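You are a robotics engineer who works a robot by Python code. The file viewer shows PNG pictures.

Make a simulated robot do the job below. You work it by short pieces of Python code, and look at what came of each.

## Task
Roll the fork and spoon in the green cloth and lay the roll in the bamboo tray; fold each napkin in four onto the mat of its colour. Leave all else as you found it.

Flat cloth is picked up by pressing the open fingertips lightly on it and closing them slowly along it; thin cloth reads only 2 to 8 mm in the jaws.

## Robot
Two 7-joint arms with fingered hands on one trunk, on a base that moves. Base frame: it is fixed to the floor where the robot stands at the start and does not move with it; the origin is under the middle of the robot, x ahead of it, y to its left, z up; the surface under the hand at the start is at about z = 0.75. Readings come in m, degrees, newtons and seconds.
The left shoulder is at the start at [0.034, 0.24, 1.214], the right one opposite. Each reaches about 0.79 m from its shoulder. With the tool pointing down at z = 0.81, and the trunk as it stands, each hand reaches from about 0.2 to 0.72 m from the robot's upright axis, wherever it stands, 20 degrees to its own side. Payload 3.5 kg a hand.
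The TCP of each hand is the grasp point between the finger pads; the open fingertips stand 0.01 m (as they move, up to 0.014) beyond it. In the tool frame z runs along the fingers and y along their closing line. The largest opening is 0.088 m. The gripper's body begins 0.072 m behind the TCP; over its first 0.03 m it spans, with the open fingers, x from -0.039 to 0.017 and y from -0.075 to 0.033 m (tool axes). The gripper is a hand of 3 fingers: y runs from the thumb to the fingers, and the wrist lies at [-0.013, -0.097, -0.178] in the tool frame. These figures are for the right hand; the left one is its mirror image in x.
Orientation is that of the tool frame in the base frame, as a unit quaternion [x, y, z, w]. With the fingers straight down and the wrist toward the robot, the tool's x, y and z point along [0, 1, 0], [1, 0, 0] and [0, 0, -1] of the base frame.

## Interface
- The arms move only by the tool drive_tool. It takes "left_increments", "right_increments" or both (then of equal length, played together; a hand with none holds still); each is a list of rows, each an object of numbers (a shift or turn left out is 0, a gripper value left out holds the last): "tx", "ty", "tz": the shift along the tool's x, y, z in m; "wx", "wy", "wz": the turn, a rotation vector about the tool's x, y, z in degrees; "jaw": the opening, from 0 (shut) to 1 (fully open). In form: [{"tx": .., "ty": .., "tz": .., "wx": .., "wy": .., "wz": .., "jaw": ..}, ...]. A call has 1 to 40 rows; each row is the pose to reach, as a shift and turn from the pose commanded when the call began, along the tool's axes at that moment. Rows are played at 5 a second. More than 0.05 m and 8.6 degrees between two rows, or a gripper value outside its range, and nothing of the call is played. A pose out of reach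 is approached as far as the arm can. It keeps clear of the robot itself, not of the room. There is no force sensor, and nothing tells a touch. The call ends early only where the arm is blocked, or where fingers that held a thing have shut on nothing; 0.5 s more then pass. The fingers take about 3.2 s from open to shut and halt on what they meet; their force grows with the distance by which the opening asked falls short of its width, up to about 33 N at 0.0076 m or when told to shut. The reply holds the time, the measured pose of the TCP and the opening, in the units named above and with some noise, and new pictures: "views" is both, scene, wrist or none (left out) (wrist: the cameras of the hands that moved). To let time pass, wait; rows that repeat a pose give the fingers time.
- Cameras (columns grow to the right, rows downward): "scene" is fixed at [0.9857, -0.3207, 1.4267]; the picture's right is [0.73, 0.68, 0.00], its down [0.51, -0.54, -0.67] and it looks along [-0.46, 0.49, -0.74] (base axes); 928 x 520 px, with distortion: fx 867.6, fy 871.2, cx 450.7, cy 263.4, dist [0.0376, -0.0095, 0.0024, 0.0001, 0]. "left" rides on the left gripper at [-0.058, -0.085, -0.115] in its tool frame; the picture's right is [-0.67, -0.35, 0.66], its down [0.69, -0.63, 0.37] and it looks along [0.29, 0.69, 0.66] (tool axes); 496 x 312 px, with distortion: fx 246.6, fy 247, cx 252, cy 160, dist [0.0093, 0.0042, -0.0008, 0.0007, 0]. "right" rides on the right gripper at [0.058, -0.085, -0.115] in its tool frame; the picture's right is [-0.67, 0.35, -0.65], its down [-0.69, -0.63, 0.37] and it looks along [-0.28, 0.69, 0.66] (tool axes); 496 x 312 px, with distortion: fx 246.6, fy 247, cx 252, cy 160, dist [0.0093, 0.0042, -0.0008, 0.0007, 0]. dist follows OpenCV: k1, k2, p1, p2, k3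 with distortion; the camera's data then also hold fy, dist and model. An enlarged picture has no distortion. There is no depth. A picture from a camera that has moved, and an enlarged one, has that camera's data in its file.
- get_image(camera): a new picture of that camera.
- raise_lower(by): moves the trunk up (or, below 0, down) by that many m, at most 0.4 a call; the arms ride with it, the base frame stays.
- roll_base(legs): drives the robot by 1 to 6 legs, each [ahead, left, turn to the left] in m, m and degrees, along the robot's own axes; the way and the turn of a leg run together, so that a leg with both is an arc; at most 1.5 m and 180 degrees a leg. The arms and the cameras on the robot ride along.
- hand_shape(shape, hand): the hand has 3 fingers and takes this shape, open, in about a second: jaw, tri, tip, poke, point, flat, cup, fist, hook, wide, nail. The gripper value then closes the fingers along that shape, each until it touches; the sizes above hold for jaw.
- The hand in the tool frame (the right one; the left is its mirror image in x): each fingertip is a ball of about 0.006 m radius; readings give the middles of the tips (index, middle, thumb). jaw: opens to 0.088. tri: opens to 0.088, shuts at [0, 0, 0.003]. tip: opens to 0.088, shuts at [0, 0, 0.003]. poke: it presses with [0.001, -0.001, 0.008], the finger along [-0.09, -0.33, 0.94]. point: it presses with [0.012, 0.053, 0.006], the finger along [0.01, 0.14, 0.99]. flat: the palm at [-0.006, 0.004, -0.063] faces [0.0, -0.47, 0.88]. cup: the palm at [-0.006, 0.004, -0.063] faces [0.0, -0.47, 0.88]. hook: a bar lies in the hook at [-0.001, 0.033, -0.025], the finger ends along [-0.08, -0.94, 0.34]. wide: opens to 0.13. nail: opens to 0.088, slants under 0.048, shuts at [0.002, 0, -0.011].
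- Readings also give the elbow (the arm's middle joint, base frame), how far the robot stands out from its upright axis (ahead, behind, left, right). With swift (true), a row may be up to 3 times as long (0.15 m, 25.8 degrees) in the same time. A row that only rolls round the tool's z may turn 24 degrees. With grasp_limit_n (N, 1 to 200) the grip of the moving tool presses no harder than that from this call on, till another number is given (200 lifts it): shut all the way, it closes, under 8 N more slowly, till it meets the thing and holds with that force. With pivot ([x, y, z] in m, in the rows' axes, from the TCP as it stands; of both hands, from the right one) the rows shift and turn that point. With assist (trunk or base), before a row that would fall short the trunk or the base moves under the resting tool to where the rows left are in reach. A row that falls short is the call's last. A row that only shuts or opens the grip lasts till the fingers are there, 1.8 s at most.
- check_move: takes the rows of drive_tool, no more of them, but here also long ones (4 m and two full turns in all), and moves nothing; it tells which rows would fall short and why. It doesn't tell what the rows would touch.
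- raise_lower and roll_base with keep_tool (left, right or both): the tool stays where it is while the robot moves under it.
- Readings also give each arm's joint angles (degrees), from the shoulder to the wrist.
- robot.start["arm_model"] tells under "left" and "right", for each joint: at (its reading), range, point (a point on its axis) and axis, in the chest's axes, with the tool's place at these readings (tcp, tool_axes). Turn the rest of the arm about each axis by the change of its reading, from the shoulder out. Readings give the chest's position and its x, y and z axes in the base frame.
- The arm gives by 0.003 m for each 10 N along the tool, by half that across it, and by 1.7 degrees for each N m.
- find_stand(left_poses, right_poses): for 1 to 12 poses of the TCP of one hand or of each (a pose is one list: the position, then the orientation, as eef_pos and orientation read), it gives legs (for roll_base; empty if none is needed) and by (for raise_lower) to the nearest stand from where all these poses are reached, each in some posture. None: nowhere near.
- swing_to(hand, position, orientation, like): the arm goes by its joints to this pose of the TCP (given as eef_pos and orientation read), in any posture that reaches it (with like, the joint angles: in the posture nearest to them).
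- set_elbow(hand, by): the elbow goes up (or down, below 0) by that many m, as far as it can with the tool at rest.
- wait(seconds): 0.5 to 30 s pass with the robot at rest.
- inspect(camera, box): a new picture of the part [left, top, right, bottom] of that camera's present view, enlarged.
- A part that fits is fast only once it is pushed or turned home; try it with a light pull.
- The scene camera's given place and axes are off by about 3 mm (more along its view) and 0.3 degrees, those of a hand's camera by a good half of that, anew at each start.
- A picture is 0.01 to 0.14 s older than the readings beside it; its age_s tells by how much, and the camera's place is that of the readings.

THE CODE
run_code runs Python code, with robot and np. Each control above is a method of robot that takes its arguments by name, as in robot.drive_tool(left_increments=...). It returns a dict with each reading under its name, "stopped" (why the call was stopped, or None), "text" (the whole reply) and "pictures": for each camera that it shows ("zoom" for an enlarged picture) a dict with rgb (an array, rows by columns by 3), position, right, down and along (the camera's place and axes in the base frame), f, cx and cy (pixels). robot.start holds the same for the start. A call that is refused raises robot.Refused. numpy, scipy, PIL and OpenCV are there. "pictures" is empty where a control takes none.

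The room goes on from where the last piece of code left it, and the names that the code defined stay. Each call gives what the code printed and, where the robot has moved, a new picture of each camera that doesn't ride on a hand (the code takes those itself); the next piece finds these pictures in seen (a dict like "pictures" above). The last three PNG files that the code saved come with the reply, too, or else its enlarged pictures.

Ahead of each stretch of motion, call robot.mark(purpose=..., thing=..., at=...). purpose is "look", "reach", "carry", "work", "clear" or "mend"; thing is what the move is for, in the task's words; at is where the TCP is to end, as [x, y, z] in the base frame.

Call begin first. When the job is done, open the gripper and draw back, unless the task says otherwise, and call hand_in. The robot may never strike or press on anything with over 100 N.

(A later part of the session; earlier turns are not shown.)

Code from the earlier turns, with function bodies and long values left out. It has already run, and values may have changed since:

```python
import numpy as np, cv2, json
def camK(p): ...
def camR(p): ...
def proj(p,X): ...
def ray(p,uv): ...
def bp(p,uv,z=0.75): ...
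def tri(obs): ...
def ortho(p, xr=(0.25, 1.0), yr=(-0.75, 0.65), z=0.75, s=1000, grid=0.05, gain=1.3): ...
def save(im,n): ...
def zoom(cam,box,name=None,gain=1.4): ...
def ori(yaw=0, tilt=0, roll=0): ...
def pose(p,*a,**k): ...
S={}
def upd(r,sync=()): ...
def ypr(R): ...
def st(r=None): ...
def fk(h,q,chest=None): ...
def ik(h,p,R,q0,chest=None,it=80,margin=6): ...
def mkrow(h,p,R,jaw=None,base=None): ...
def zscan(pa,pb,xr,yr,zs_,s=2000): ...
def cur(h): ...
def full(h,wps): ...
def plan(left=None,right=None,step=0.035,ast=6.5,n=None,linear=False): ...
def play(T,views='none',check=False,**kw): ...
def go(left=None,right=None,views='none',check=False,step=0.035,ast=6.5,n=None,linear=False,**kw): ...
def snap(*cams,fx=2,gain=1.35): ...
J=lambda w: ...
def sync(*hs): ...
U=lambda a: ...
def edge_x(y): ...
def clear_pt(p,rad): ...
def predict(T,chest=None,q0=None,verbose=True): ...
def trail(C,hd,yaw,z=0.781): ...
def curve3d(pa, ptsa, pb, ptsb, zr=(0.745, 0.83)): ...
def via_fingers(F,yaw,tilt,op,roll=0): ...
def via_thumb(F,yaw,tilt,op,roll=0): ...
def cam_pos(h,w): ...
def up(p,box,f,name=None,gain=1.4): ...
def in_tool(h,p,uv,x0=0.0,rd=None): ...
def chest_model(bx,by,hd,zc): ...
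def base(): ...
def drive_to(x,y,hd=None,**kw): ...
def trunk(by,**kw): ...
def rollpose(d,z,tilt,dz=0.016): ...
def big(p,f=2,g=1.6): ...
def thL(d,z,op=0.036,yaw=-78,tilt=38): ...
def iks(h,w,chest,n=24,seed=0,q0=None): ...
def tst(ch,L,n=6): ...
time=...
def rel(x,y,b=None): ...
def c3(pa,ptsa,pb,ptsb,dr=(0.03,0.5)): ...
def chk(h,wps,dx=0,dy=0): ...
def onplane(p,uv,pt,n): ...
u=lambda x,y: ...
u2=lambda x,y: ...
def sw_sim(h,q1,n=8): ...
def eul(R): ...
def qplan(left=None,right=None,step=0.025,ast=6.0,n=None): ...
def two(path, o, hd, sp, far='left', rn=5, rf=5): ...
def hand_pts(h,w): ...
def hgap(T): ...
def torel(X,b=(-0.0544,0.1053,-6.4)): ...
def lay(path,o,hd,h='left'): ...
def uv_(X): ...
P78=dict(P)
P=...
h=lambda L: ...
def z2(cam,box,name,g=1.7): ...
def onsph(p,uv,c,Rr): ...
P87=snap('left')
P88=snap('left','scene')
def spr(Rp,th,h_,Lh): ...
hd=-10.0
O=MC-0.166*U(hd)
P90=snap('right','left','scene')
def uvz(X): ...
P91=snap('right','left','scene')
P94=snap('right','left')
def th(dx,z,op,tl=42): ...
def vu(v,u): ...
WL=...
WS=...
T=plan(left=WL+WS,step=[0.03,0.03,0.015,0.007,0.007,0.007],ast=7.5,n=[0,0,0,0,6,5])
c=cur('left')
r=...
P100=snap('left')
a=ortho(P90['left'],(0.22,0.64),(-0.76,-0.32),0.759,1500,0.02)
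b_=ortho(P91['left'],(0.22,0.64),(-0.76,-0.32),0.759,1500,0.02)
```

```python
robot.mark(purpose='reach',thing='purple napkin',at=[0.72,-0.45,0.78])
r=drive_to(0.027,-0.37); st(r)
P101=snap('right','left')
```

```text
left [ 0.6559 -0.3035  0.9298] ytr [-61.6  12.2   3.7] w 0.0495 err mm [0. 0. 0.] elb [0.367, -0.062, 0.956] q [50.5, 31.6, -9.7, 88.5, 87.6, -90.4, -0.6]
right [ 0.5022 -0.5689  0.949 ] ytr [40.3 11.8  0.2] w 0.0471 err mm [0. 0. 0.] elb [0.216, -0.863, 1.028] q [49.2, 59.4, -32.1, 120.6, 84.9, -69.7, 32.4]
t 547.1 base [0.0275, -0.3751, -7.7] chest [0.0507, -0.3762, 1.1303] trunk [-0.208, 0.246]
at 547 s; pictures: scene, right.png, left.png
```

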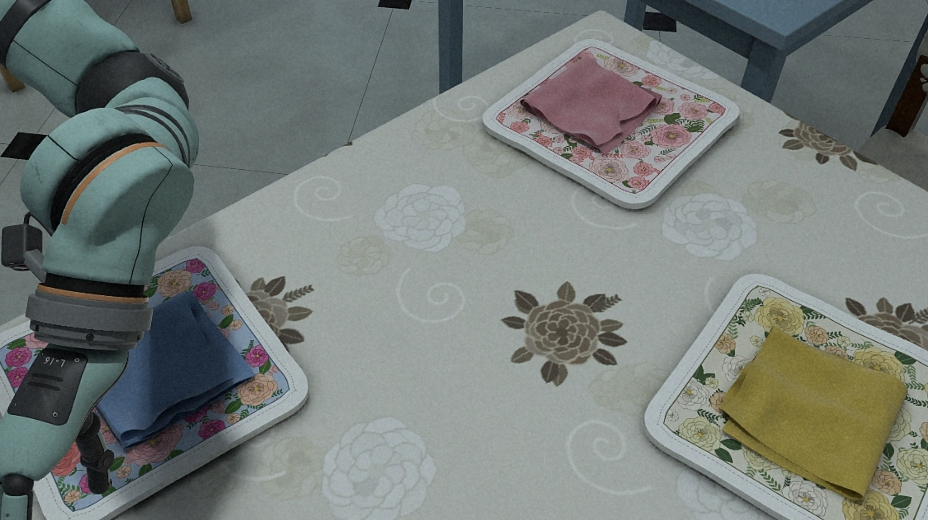

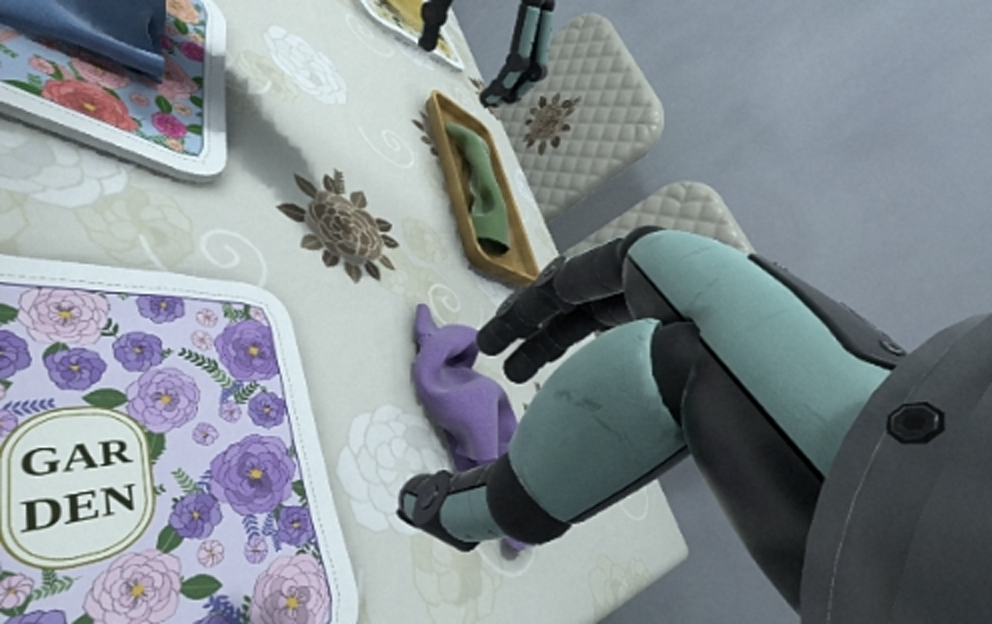

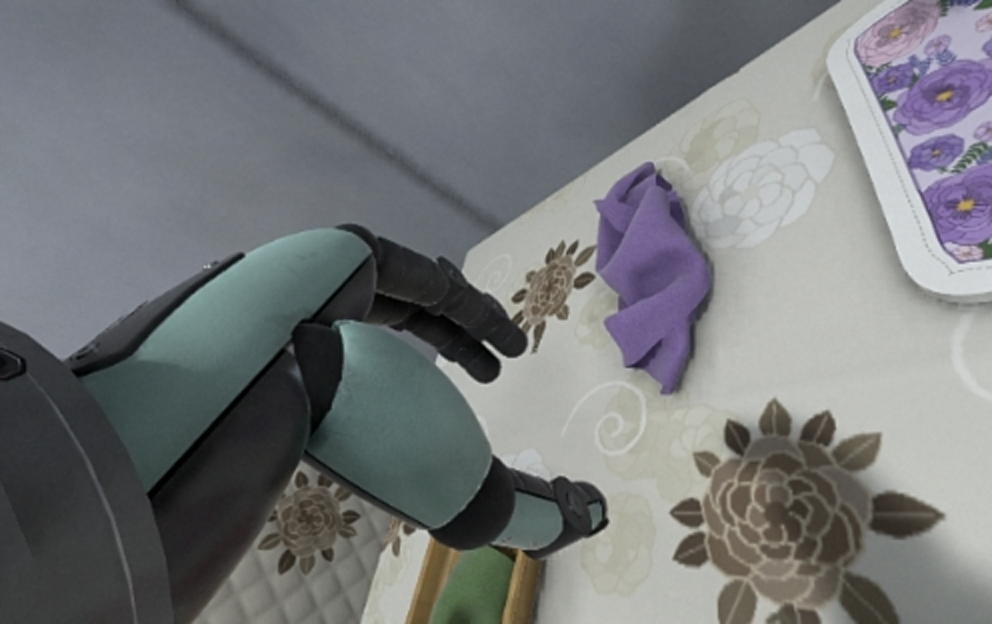

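```python
Z1=z2('left',(285,140,375,205),'z1.png',1.7)
Z2=z2('left',(285,72,375,140),'z2.png',1.7)
Z3=z2('right',(185,140,275,240),'z3.png',1.7)
```

```text
at 547 s; pictures: z1.png, z2.png, z3.png
```

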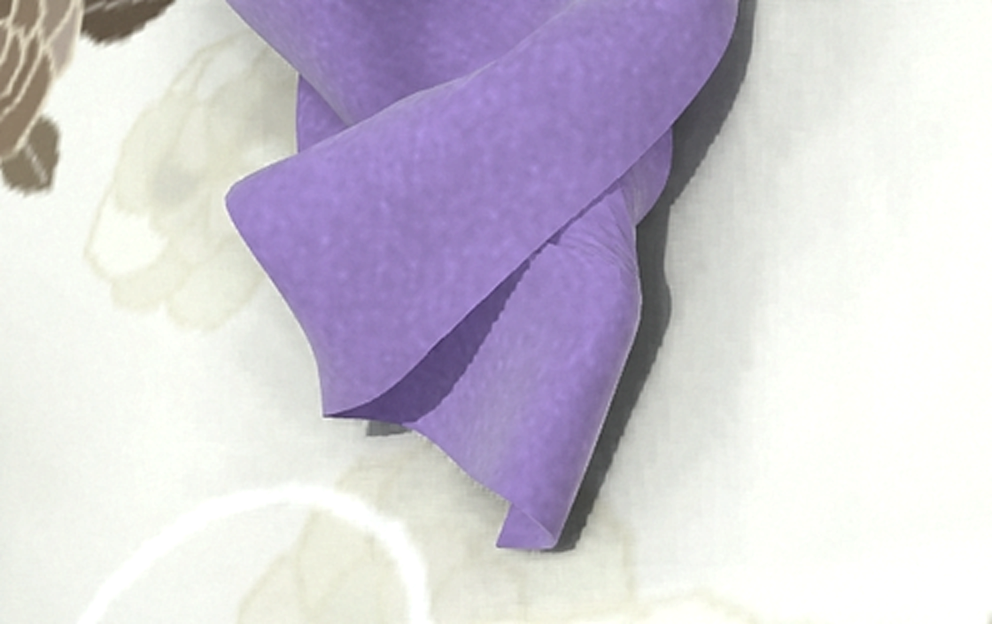

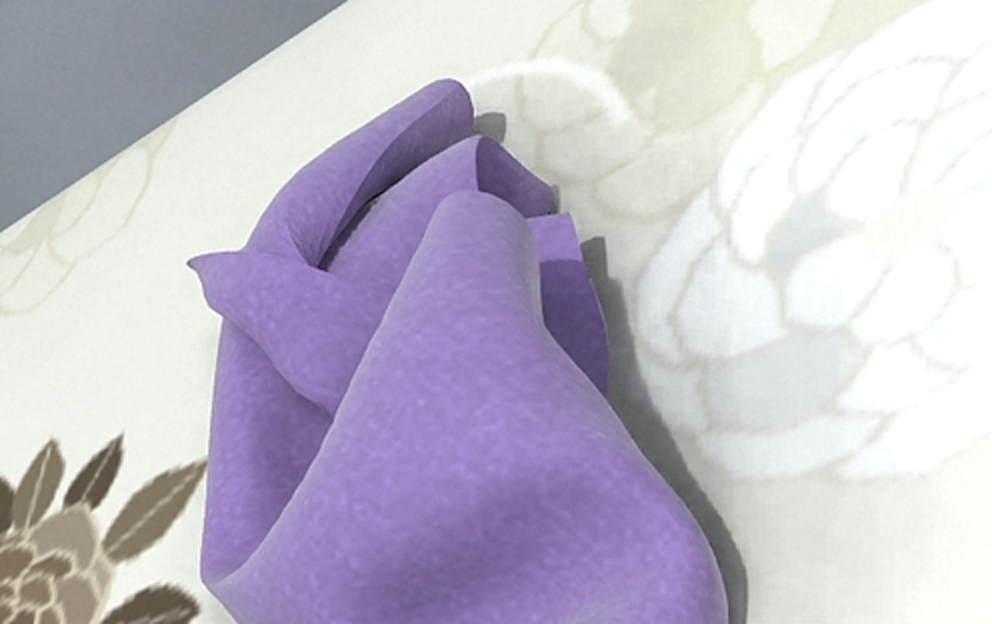

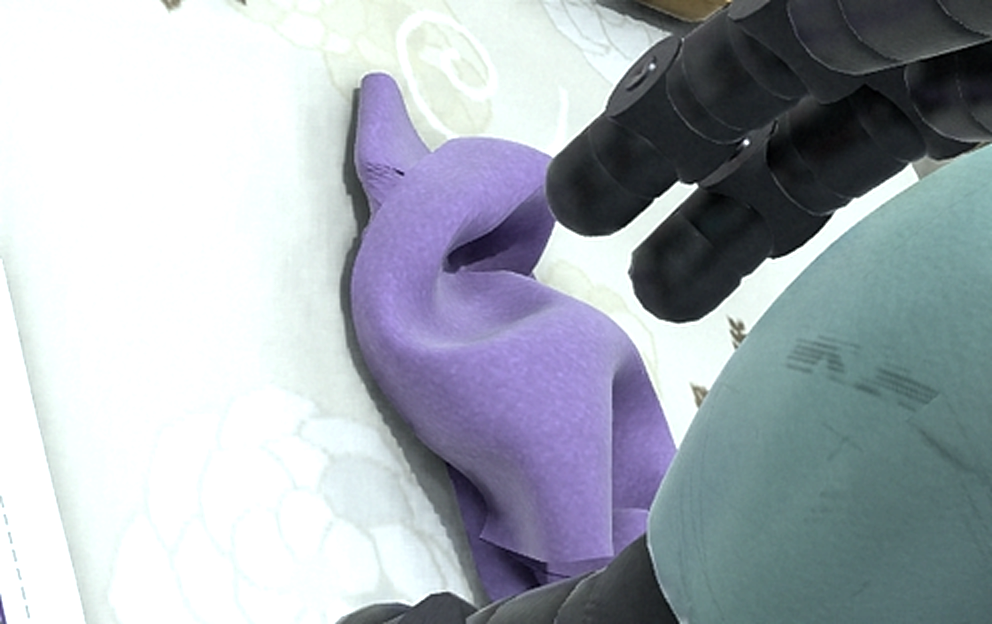

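```python
def crop(p,X,r=0.13,s=7):
    c=proj(p,np.array(X)); d=np.linalg.norm(np.array(X)-p['position']); w=r/d*p['f']
    k=250/w; M=np.array([[k,0,250-k*c[0]],[0,k,250-k*c[1]]]); return np.clip(cv2.warpAffine(p['rgb'],M,(500,500),flags=cv2.INTER_CUBIC)*1.4,0,255).astype(np.uint8),M
Xc=(0.71,-0.52,0.77)
pics=[P78['right'],P94['right'],P88['left'],P87['left'],P100['left'],P101['left']]
cs=[crop(p,Xc) for p in pics]
save(np.vstack([np.hstack([c[0] for c in cs[:3]]),np.hstack([c[0] for c in cs[3:]])]),'cmp.png')
print([np.round(p['position'],2) for p in pics])
```

```text
[array([ 0.49, -0.51,  1.05]), array([ 0.21, -0.44,  1.04]), array([ 0.57, -0.08,  0.99]), array([0.63, 0.04, 1.03]), array([ 0.38, -0.08,  1.02]), array([ 0.55, -0.24,  1.02])]
at 547 s; pictures: cmp.png
```

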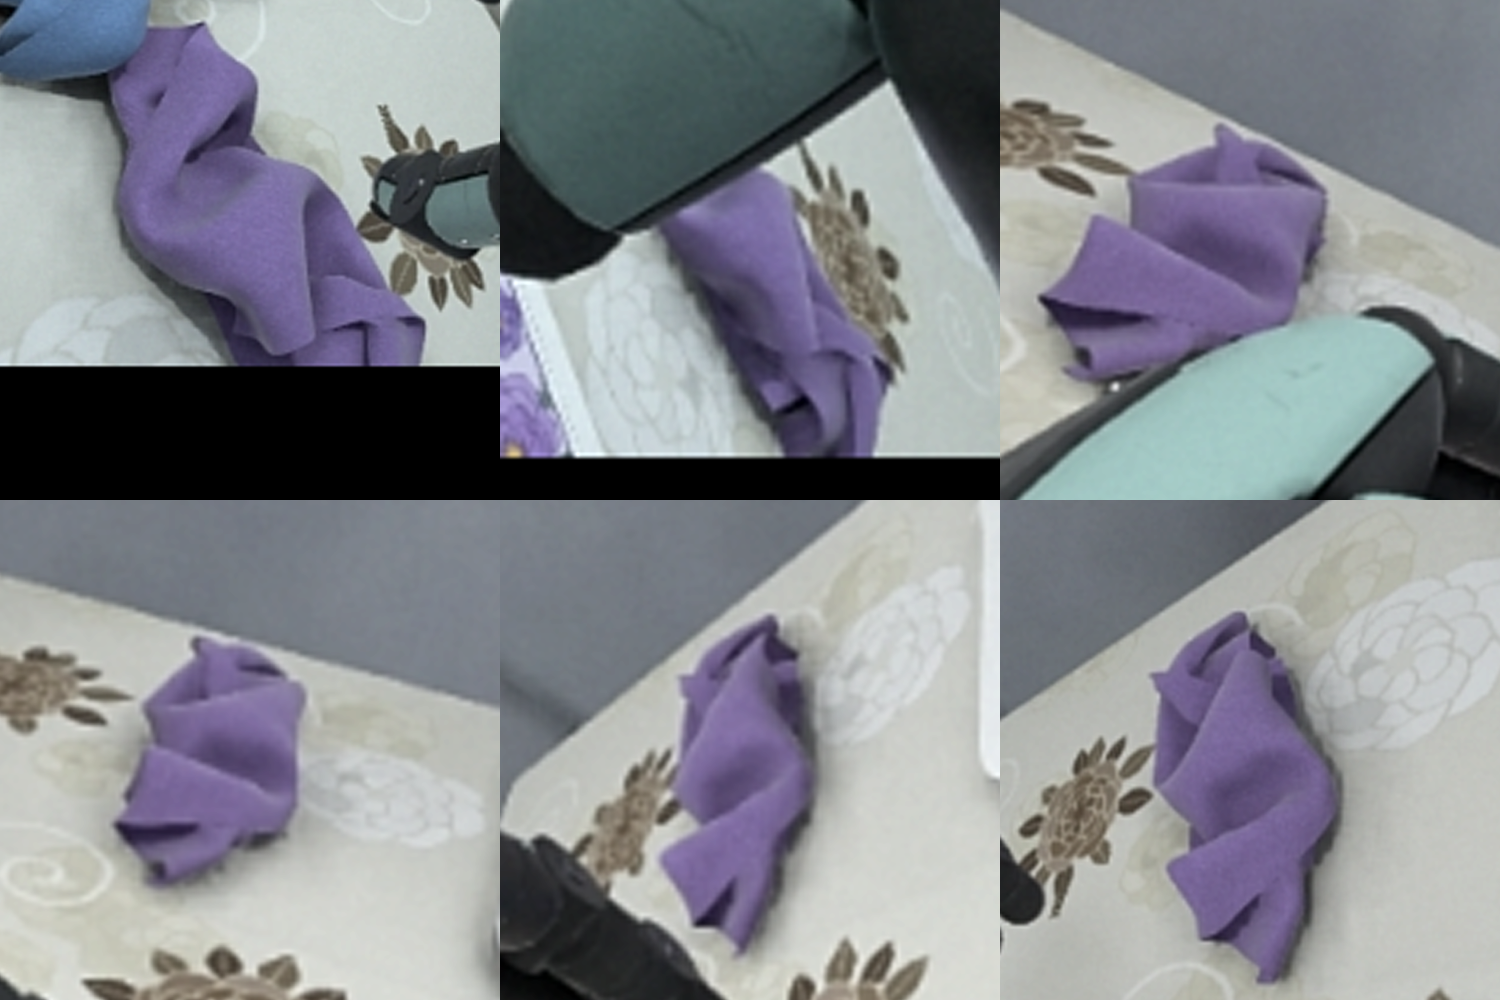

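```python
def inv(i,uv):
    M=cs[i][1]; return ((uv[0]-500*(i%3)-M[0,2])/M[0,0],(uv[1]-500*(i//3)-M[1,2])/M[1,1])
print('K2',tri([(Z2,(285,106.5)),(pics[1],inv(1,(770,407)))]),tri([(Z2,(285,106.5)),(pics[4],inv(4,(796,660)))]))
print('K2 shadow',bp(Z2,(302,118.5),0.749),[bp(Z2,(285,106.5),z).round(4) for z in(0.755,0.76,0.765)])
print('K3',tri([(Z2,(94,131)),(pics[2],inv(2,(1218,125))),(pics[3],inv(3,(194,638))),(pics[4],inv(4,(680,678)))]))
print('cusp',tri([(Z1,(162,206.5)),(pics[2],inv(2,(1040,298))),(pics[3],inv(3,(115,823)))]))
print('K1',bp(Z1,(248,273.5),0.75),bp(Z1,(277,273),0.752),tri([(Z1,(270,260)),(Z3,(188,37))]))
print('K4',[ (bp(Z3,(241,269),z).round(3),(2*proj(Z2,bp(Z3,(241,269),z))).round()) for z in(0.76,0.77,0.78,0.79)])
save(ortho(P101['left'],(0.62,0.82),(-0.68,-0.36),0.755,3000,0.02),'o1.png')
```

```text
K2 (array([ 0.6916, -0.58  ,  0.7587]), [6.306997239232585, 1.2340773812925392]) (array([ 0.6921, -0.5818,  0.7607]), [1.9799352011576543, 0.2919787673917126])
K2 shadow [ 0.6926 -0.5845  0.749 ] [array([ 0.6955, -0.5884,  0.755 ]), array([ 0.6927, -0.5818,  0.76  ]), array([ 0.6899, -0.5752,  0.765 ])]
K3 (array([ 0.7644, -0.606 ,  0.7856]), [4.55801138209259, 0.7047572289592053, 0.2219712726274701, 0.3956041609125185])
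cusp (array([ 0.7512, -0.432 ,  0.7609]), [2.9911632503558647, 0.1437721216386747, 0.34477465528909573])
K1 [ 0.7283 -0.406   0.75  ] [ 0.7176 -0.4021  0.752 ] (array([ 0.716 , -0.4035,  0.757 ]), [1.044955155000681, 0.45510975795182135])
K4 [(array([ 0.686, -0.548,  0.76 ]), array([617., 323.])), (array([ 0.676, -0.55 ,  0.77 ]), array([639., 251.])), (array([ 0.665, -0.551,  0.78 ]), array([661., 174.])), (array([ 0.654, -0.553,  0.79 ]), array([685.,  94.]))]
at 547 s; pictures: o1.png
```

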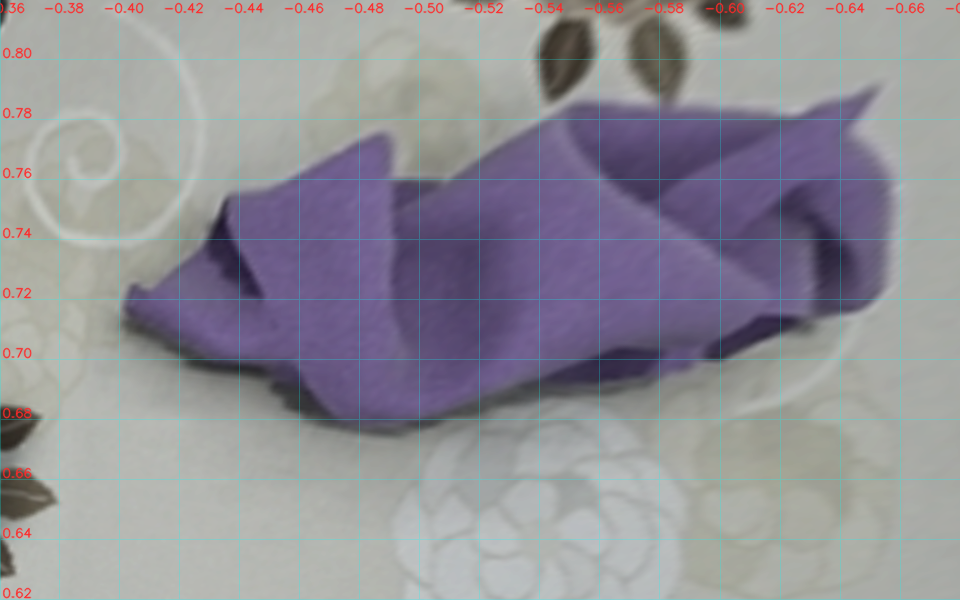

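```python
def vcam(h_,w):
    p=dict(P[h_]); R1=ori(*cur(h_)[3:6]); R2=ori(*w[3:6]); D=R2*R1.inv()
    p['position']=np.array(w[:3])+D.apply(np.array(P[h_]['position'])-np.array(S[h_+'_eef_pos']))
    for k in('right','down','along'): p[k]=D.apply(np.array(P[h_][k]))
    return p
K2=np.array([0.692,-0.582,0.76]); K3=np.array([0.764,-0.606,0.786])
for w in[(0.64,-0.66,0.88,50,8,-15),(0.66,-0.66,0.88,45,10,-25),(0.66,-0.64,0.87,60,0,-35),(0.68,-0.65,0.86,45,15,-20),(0.66,-0.68,0.88,35,15,-10)]:
    p=vcam('right',w); print(w,p['position'].round(2),[(2*proj(p,X)).round() for X in(K2,K3,np.array([0.73,-0.63,0.77]))])
    play(plan(right=[(*w,J(0.04))]),check=True)
```

```text
(0.64, -0.66, 0.88, 50, 8, -15) [ 0.51 -0.68  0.96] [array([345., 316.]), array([462., 367.]), array([408., 404.])]
every row is in reach | rows 6
(0.66, -0.66, 0.88, 45, 10, -25) [ 0.52 -0.67  0.94] [array([280., 268.]), array([408., 333.]), array([348., 371.])]
every row is in reach | rows 6
(0.66, -0.64, 0.87, 60, 0, -35) [ 0.52 -0.66  0.93] [array([328., 269.]), array([430., 364.]), array([361., 387.])]
every row is in reach | rows 7
(0.68, -0.65, 0.86, 45, 15, -20) [ 0.54 -0.67  0.92] [array([269., 301.]), array([415., 364.]), array([352., 411.])]
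every row is in reach | rows 7
(0.66, -0.68, 0.88, 35, 15, -10) [ 0.53 -0.69  0.96] [array([254., 290.]), array([399., 318.]), array([350., 368.])]
every row is in reach | rows 6
at 547 s; pictures: scene
```

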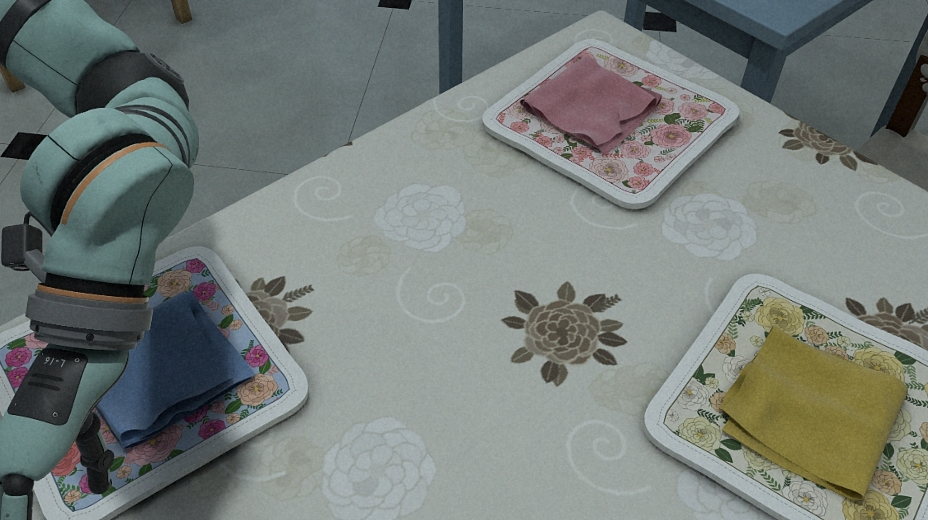

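```python
robot.mark(purpose='reach',thing='purple napkin',at=[0.755,-0.60,0.785])
T=plan(right=[(0.675,-0.65,0.86,45,15,-20,J(0.04))],step=0.03); predict(T)
r=play(T); st(r)
P102=snap('right')
Z3=z2('right',(110,120,240,240),'z3.png',1.7)
Z4=z2('right',(170,160,235,215),'z1.png',1.7)
```

```text
right min clear 0.172 row 7 elb [ 0.272 -0.798  0.988] ikerr 0.0001 elbow angle 74..116 qend [ 54.  42. -34.  74.  82. -49. -26.] elb end [ 0.272 -0.798  0.988]
left [ 0.6557 -0.3033  0.9299] ytr [-61.6  12.2   3.7] w 0.0495 err mm [-0.2  0.2  0.1] elb [0.367, -0.062, 0.956] q [50.5, 31.6, -9.7, 88.6, 87.6, -90.4, -0.6]
right [ 0.6753 -0.6494  0.8598] ytr [ 45.3  15.  -19.7] w 0.0406 err mm [ 0.3  0.6 -0.2] elb [0.27, -0.799, 0.991] q [54.8, 42.6, -34.6, 74.4, 82.5, -49.1, -26.5]
t 549.3 base [0.0274, -0.375, -7.7] chest [0.0508, -0.3761, 1.1303] trunk [-0.208, 0.246]
at 549 s; pictures: scene, right.png, z3.png, z1.png
```

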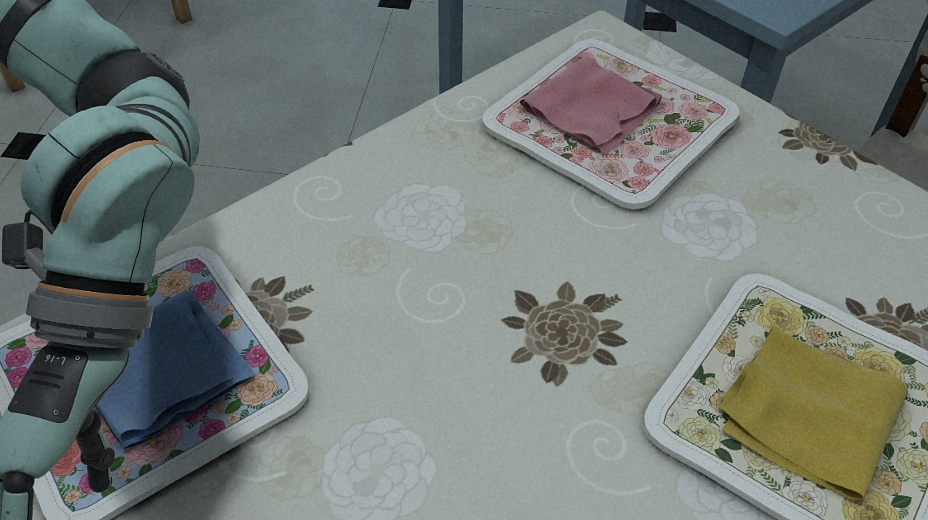

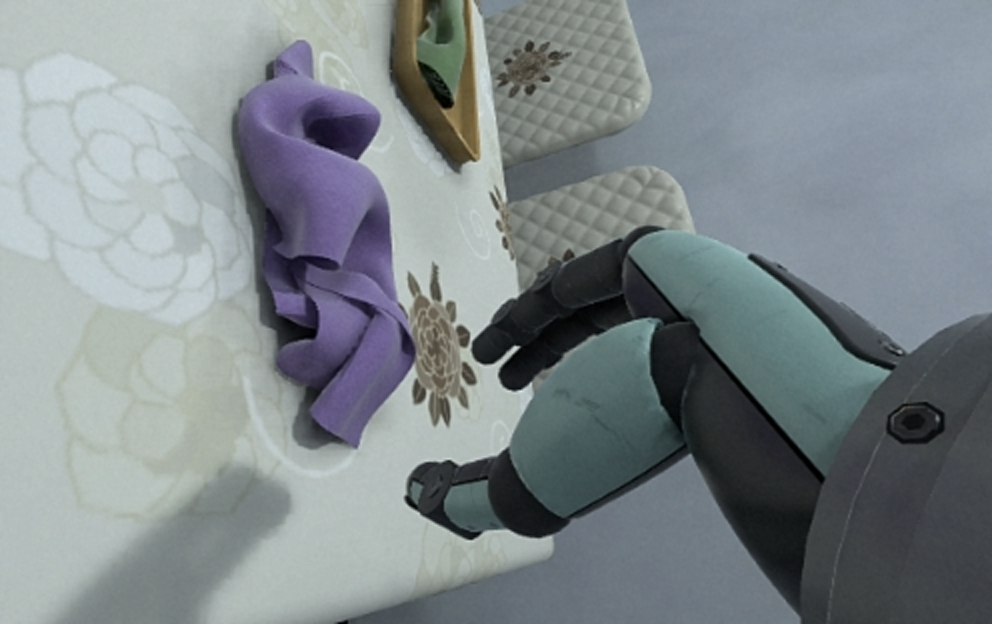

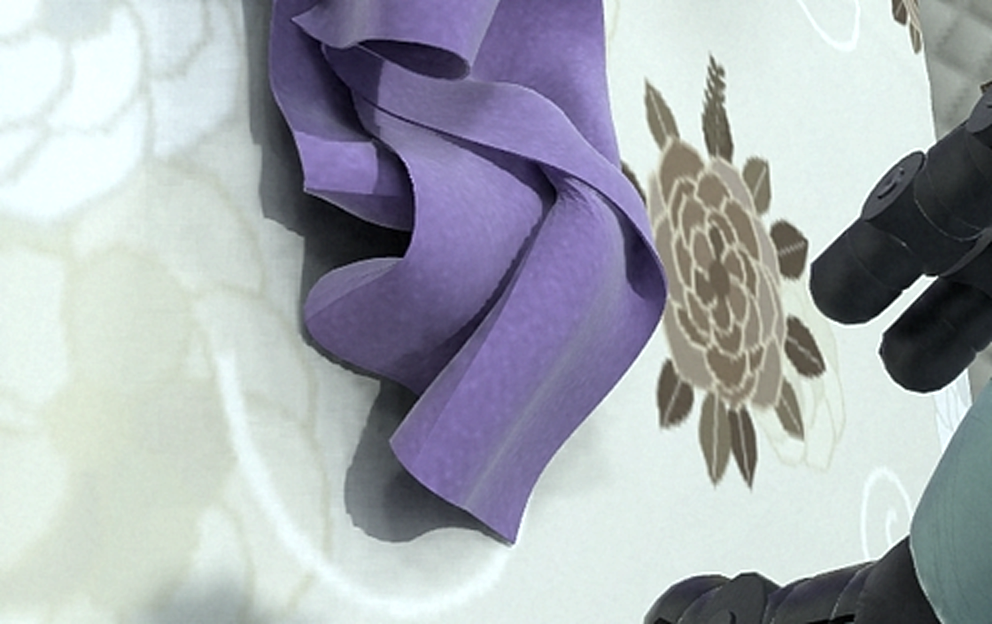

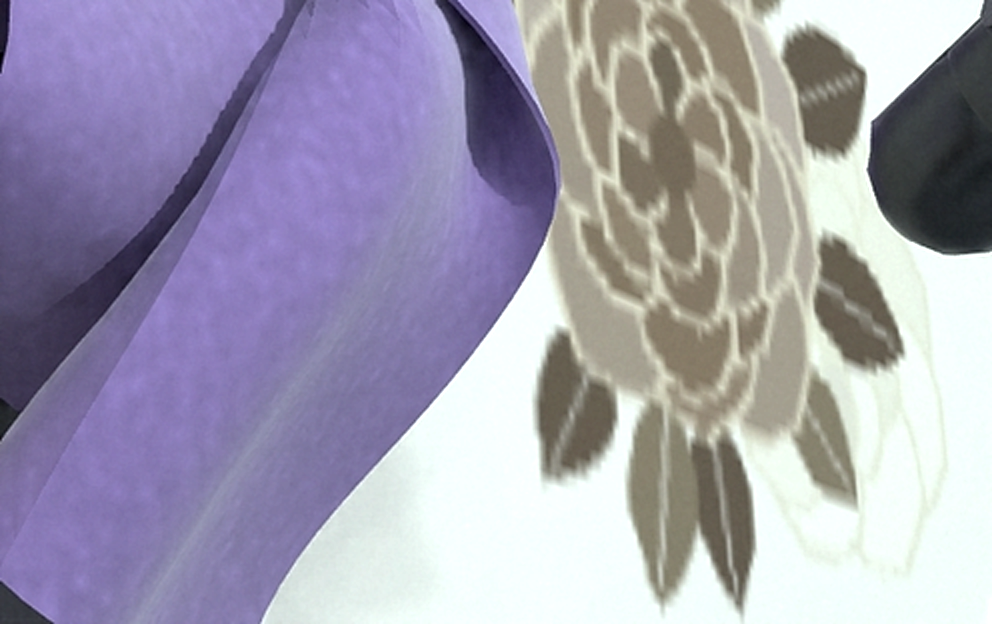

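```python
print('K5',bp(Z3,(257,272),0.7495))
print('K2',tri([(Z3,(152.5,94.5)),(Z2,(285,106.5))]),'shadow',bp(Z3,(132.5,107.5),0.749))
print('K3',tri([(Z3,(333,146)),(Z2,(94,131))]))
sh=h([(512,545),(480,535),(455,528),(420,535),(385,542),(355,530),(345,495),(350,465),(370,420),(382,380)])
SH=np.array([bp(Z3,uv,0.749) for uv in sh]); print(SH.round(3))
t=np.linspace(0,len(SH)-1,400); Sd=np.c_[np.interp(t,range(len(SH)),SH[:,0]),np.interp(t,range(len(SH)),SH[:,1])]
for uv in h([(514,544),(490,528),(465,513),(440,495),(415,476),(398,458),(390,440)]):
    zs=np.arange(0.749,0.80,0.0005); X=np.array([bp(Z3,uv,z) for z in zs]); X2=X[:,:2]+np.outer(zs-0.749,[0.0,-0.22])
    d=np.linalg.norm(X2[:,None]-Sd[None],axis=2).min(1); loc=[i for i in range(len(d)) if d[i]<0.0006]; 
    print(uv,[(X[i].round(4),(2*proj(Z2,X[i])).round()) for i in ([loc[0],loc[-1]] if loc else [d.argmin()])])
Z5=z2('right',(140,180,200,232),'z1.png',1.9)
Z6=z2('left',(300,72,345,105),'z2.png',1.9)
```

```text
K5 [ 0.7525 -0.644   0.7495]
K2 (array([ 0.6936, -0.5845,  0.7577]), [1.0239393672893198, 0.9129778504972795]) shadow [ 0.6926 -0.5872  0.749 ]
K3 (array([ 0.7601, -0.5989,  0.7871]), [2.2632451943669514, 2.306157805551012])
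[[ 0.752 -0.644  0.749]
 [ 0.743 -0.642  0.749]
 [ 0.736 -0.641  0.749]
 [ 0.727 -0.642  0.749]
 [ 0.718 -0.643  0.749]
 [ 0.711 -0.641  0.749]
 [ 0.709 -0.635  0.749]
 [ 0.71  -0.63   0.749]
 [ 0.715 -0.621  0.749]
 [ 0.719 -0.614  0.749]]
(257.0, 272.0) [(array([ 0.7525, -0.644 ,  0.7495]), array([337., 202.])), (array([ 0.7519, -0.6441,  0.75  ]), array([338., 199.]))]
(245.0, 264.0) [(array([ 0.7432, -0.6412,  0.7515]), array([366., 181.])), (array([ 0.7413, -0.6414,  0.753 ]), array([369., 172.]))]
(232.5, 256.5) [(array([ 0.7299, -0.6393,  0.757 ]), array([401., 137.])), (array([ 0.7247, -0.6402,  0.7615]), array([409., 107.]))]
(220.0, 247.5) [(array([ 0.714 , -0.6379,  0.7655]), array([440.,  72.])), (array([ 0.7129, -0.6381,  0.7665]), array([442.,  65.]))]
(207.5, 238.0) [(array([ 0.7104, -0.6344,  0.7635]), array([462.,  78.])), (array([ 0.7098, -0.6345,  0.764 ]), array([463.,  75.]))]
(199.0, 229.0) [(array([ 0.7098, -0.6308,  0.7605]), array([475.,  97.])), (array([ 0.7092, -0.6309,  0.761 ]), array([475.,  93.]))]
(195.0, 220.0) [(array([ 0.7117, -0.6268,  0.757 ]), array([478., 125.])), (array([ 0.7102, -0.6272,  0.7585]), array([480., 115.]))]
at 549 s; pictures: z1.png, z2.png
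```

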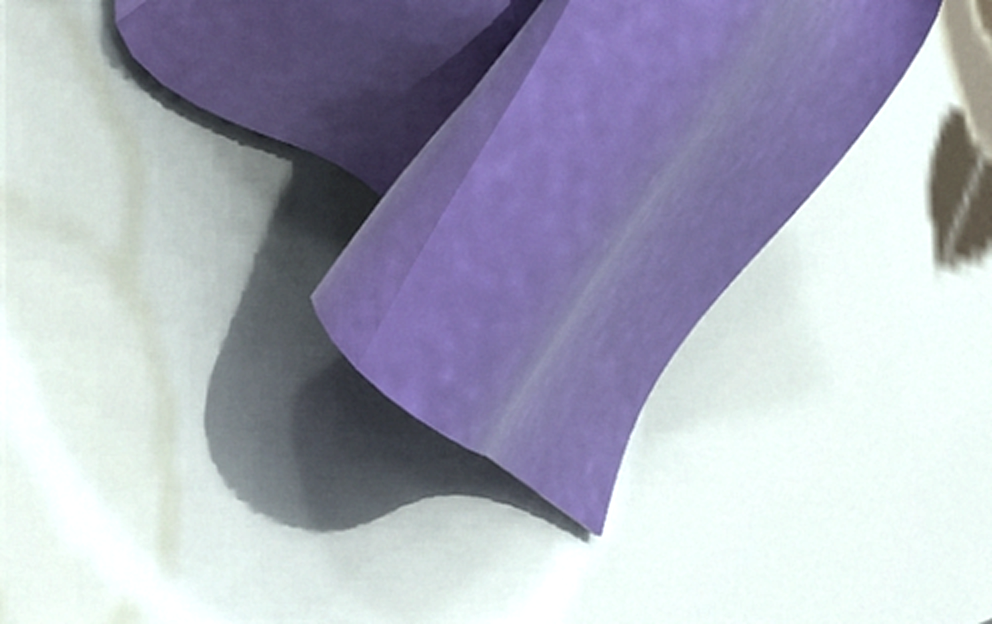

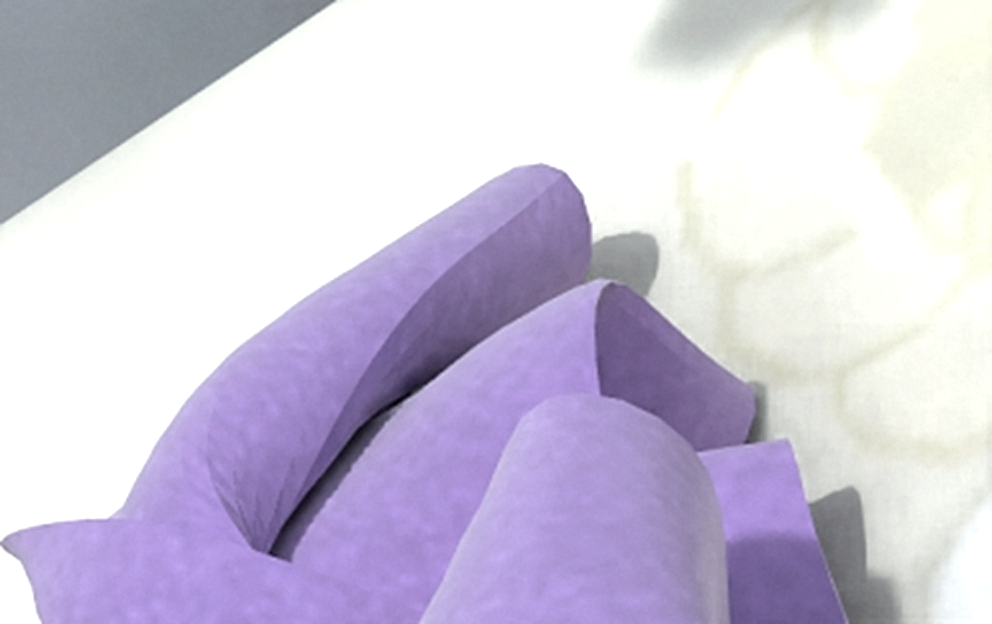

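```python
b=base()
for zc in(1.07,1.05,1.03):
    ch=chest_model(*b,zc); print(zc)
    for yw in(50,60,68):
        w=via_thumb((0.727,-0.626,0.757),yw,38,0.05); o=iks('right',w,ch,3); print('  ',yw,[(round(a[0]),a[1].astype(int).tolist(),a[2].tolist()) for a in o[:1]])
print('ridge'); c3(Z3,h([(430,440),(470,380),(510,310),(545,250),(570,205)]),Z6,h([(540,165),(470,200),(380,255),(290,310),(220,365),(170,440),(125,515)]),dr=(0.15,0.4))
```

```text
1.07
   50 [(23, [69, 24, -15, 25, 130, -65, -75], [0.359, -0.71, 0.934])]
   60 []
   68 []
1.05
   50 [(39, [65, 28, -15, 41, 124, -62, -64], [0.348, -0.734, 0.892])]
   60 []
   68 []
1.03
   50 [(43, [63, 31, -16, 51, 121, -60, -57], [0.345, -0.75, 0.865])]
   60 [(31, [72, 28, -13, 33, 130, -77, -65], [0.375, -0.729, 0.897])]
   68 []
ridge
[215. 220.] [ 0.7097 -0.629   0.7677] 5.4
[235. 190.] [ 0.7114 -0.62    0.7754] 0.2
[255. 155.] [ 0.7136 -0.609   0.783 ] 0.7
[272. 125.] [ 0.7154 -0.5994  0.7899] 0.6
[285. 102.] [ 0.7167 -0.592   0.795 ] 0.5
at 549 s; pictures: none, as the robot has not moved
```

```python
EN=np.array([0.7205,-0.6385])
def t5(d,z,op,yw=52,tl=38): return via_thumb((*(EN+d*U(62)),z),yw,tl,op)
w=t5(-0.032,0.856,0.056); print(np.round(w,3))
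T=plan(right=[w],step=0.025); r=play(T,check=True); predict(T)
if 'every row is in reach' in r['text']:
    r=play(T); r=trunk(-0.083); st(r)
    P103=snap('right','left')
    q=proj(P['right'],np.array([*EN,0.76])); print(q)
    Z7=z2('right',(q[0]-50,q[1]-50,q[0]+70,q[1]+30),'z1.png',1.7)
```

```text
[ 0.721 -0.646  0.879 52.    38.     0.     0.636]
right hand would fall short: row 5 (row 5: the arm is stretched; short by 0.004 m and 2.0 degrees; the last pose is in reach with the trunk moved by -0.1 m; with assist the robot looks for a place from which the rows are in reach) | rows 5
right min clear 0.156 row 4 elb [ 0.352 -0.71   1.046] ikerr 0.0046 elbow angle 11..67 qend [ 74.  26. -15.  11. 136. -76. -76.] elb end [ 0.352 -0.71   1.046]
at 549 s; pictures: scene
```

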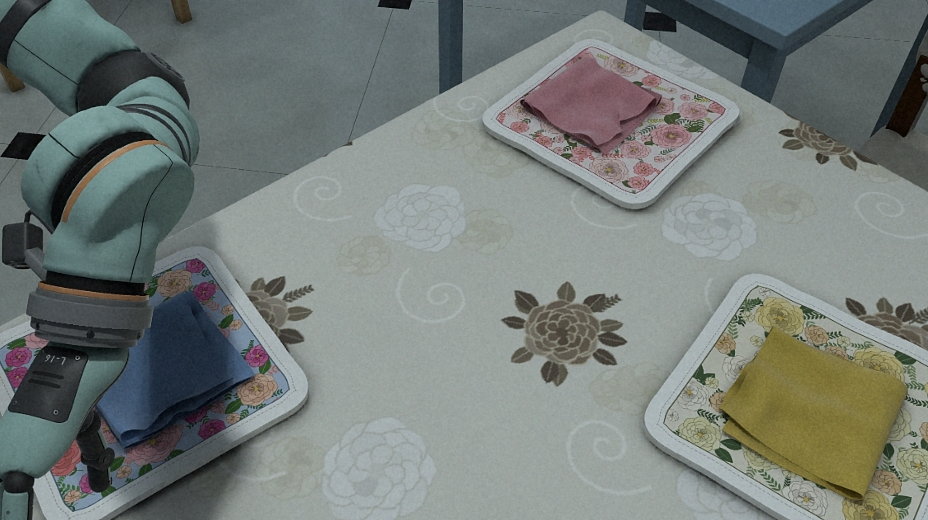

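```python
r=trunk(-0.085,keep_tool='right'); st(r)
WR=[t5(-0.036,0.79,0.056,50,32),t5(-0.024,0.759,0.056)]
T=plan(right=WR,step=0.02); r=play(T,check=True); predict(T)
r2=play(plan(right=WR+[t5(0.014,0.7575,0.056),t5(0.014,0.785,0.03)]),check=True)
if 'every row is in reach' in r['text'] and 'every row is in reach' in r2['text']:
    r=play(T); st(r)
    P103=snap('right','left')
    q=proj(P['right'],np.array([*EN,0.76])); print(q)
    Z7=z2('right',(q[0]-50,q[1]-50,q[0]+70,q[1]+30),'z1.png',1.7)
```

```text
left [ 0.6554 -0.3031  0.846 ] ytr [-61.5  12.    3.8] w 0.0495 err mm [0. 0. 0.] elb [0.4, 0.011, 0.916] q [58.9, 53.8, -26.9, 100.5, 93.8, -71.7, 7.5]
right [ 0.6742 -0.6496  0.8609] ytr [ 45.2  15.  -19.9] w 0.0406 err mm [0. 0. 0.] elb [0.294, -0.84, 0.93] q [63.0, 54.2, -29.5, 92.7, 84.4, -61.8, -7.3]
t 551.3 base [0.0274, -0.375, -7.7] chest [0.0879, -0.3811, 1.0364] trunk [-0.123, 0.331]
every row is in reach | rows 7
right min clear 0.057 row 6 elb [ 0.336 -0.758  0.878] ikerr 0.0001 elbow angle 47..84 qend [ 64.  33. -13.  47. 126. -67. -60.] elb end [ 0.336 -0.758  0.878]
every row is in reach | rows 9
left [ 0.6558 -0.303   0.8452] ytr [-61.6  12.1   3.7] w 0.0495 err mm [ 0.4  0.1 -0.8] elb [0.4, 0.011, 0.916] q [58.8, 53.8, -26.9, 100.5, 93.8, -71.8, 7.4]
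right [ 0.7267 -0.6394  0.781 ] ytr [51.9 37.9  0.1] w 0.0538 err mm [ 1.6 -0.  -0.7] elb [0.333, -0.757, 0.878] q [63.4, 32.5, -12.3, 47.1, 125.2, -67.8, -59.1]
t 553.1 base [0.0274, -0.375, -7.7] chest [0.0885, -0.3809, 1.0363] trunk [-0.123, 0.331]
[210.7365 225.1825]
at 553 s; pictures: scene, right.png, left.png, z1.png
```

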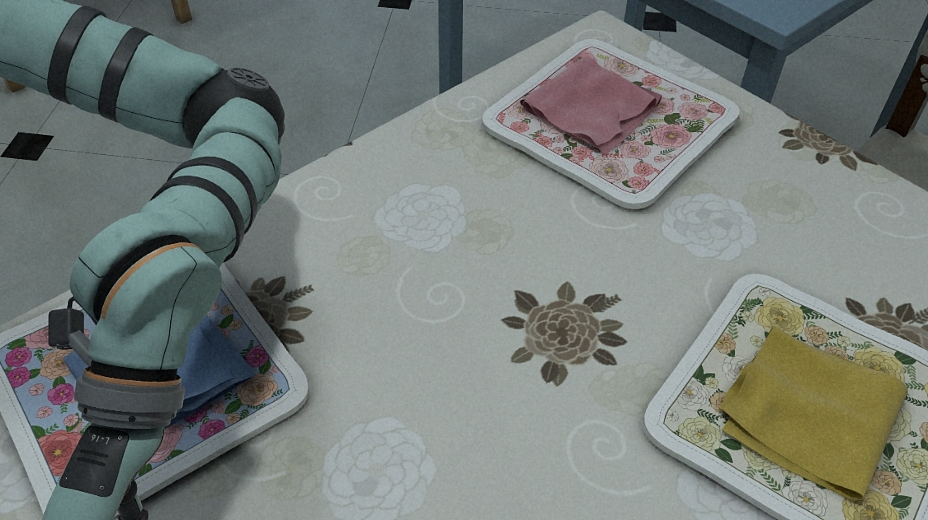

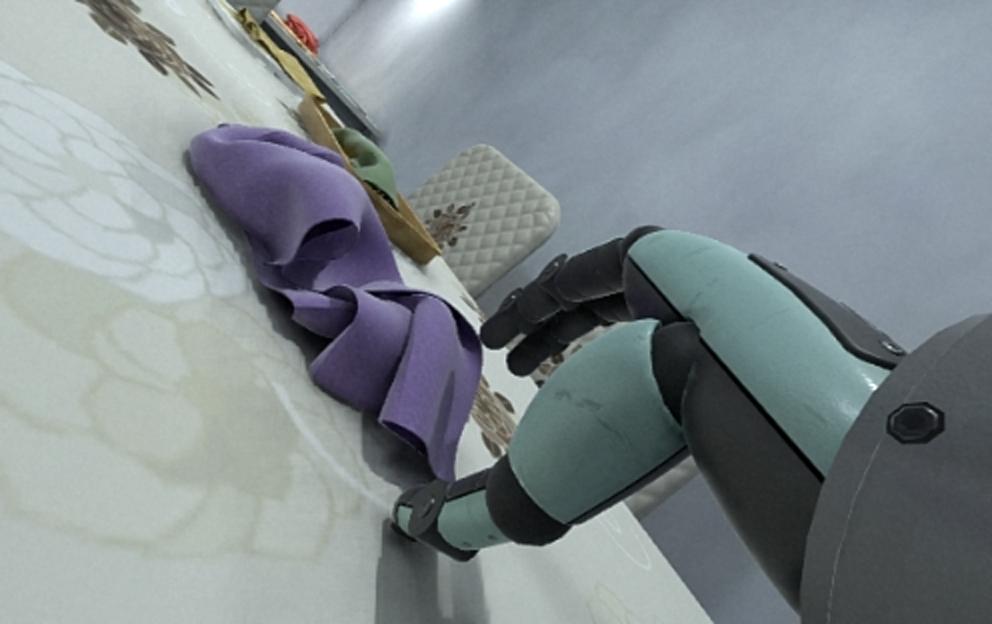

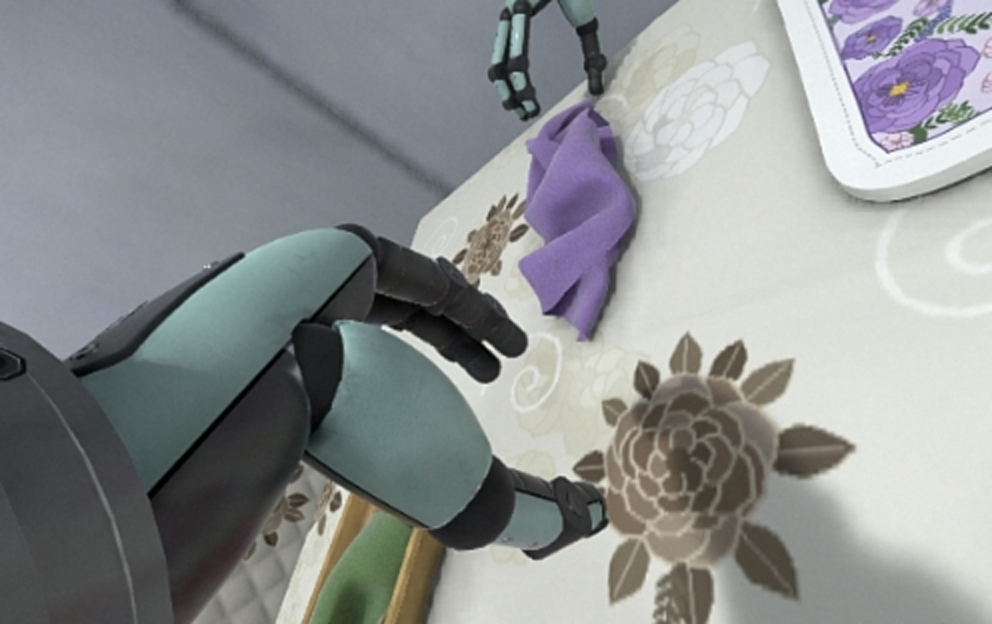

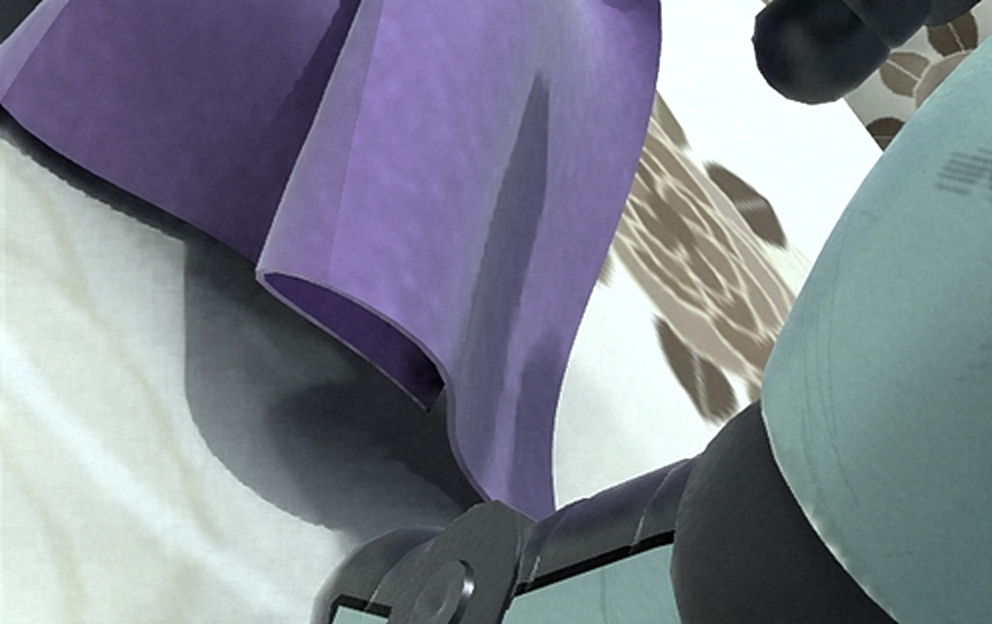

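```python
print('top edge'); E1=c3(Z7,h([(260,270),(300,276),(350,298),(400,330),(440,368),(452,410),(455,445),(490,497)]),Z5,h([(312,295),(330,335),(360,370),(420,415),(485,456),(540,495),(600,535)]),dr=(0.1,0.25))
for uv in[(300,305),(370,360),(430,410),(445,385)]: print(uv,[bp(Z7,np.array(uv)/2,z).round(4) for z in(0.75,0.754,0.758,0.762)])
print('shadow',[bp(Z7,np.array(uv)/2,0.749).round(4) for uv in[(186,240),(186,400),(220,465),(270,505),(335,528),(265,420),(330,470),(300,385)]])
R=ori(*cur('right')[3:6]); p=np.array(S['right_eef_pos']); TT_=p+R.apply(S['right_fingertips'][2]); print('thumb',TT_.round(4),(2*proj(Z7,TT_)).round())
Z8=z2('left',(270,30,325,75),'z2.png',1.9)
```

```text
top edge
[130. 135.] [ 0.7106 -0.6266  0.7575] 3.6
[150. 138.] [ 0.7092 -0.6305  0.7609] 0.3
[175. 149.] [ 0.7107 -0.6341  0.7629] 0.5
[200. 165.] [ 0.715  -0.6364  0.7633] 0.2
[220. 184.] [ 0.7205 -0.638   0.7621] 0.7
[226. 205.] [ 0.726  -0.6383  0.7588] 0.7
[228. 222.] [ 0.7314 -0.6379  0.7551] 0.4
[245. 248.] [ 0.7394 -0.6396  0.7519] 0.5
(300, 305) [array([ 0.7282, -0.6192,  0.75  ]), array([ 0.7205, -0.6246,  0.754 ]), array([ 0.7128, -0.63  ,  0.758 ]), array([ 0.7051, -0.6353,  0.762 ])]
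(370, 360) [array([ 0.7352, -0.6238,  0.75  ]), array([ 0.7271, -0.6289,  0.754 ]), array([ 0.719 , -0.6341,  0.758 ]), array([ 0.7109, -0.6392,  0.762 ])]
(430, 410) [array([ 0.7411, -0.6283,  0.75  ]), array([ 0.7327, -0.6332,  0.754 ]), array([ 0.7242, -0.638 ,  0.758 ]), array([ 0.7158, -0.6429,  0.762 ])]
(445, 385) [array([ 0.7463, -0.6244,  0.75  ]), array([ 0.7376, -0.6295,  0.754 ]), array([ 0.7289, -0.6346,  0.758 ]), array([ 0.7201, -0.6396,  0.762 ])]
shadow [array([ 0.7174, -0.6139,  0.749 ]), array([ 0.7078, -0.6328,  0.749 ]), array([ 0.7085, -0.6387,  0.749 ]), array([ 0.7123, -0.6417,  0.749 ]), array([ 0.7193, -0.6429,  0.749 ]), array([ 0.7167, -0.633 ,  0.749 ]), array([ 0.7224, -0.637 ,  0.749 ]), array([ 0.724 , -0.6281,  0.749 ])]
thumb [ 0.7114 -0.66    0.7591] [467. 630.]
at 553 s; pictures: z2.png
```

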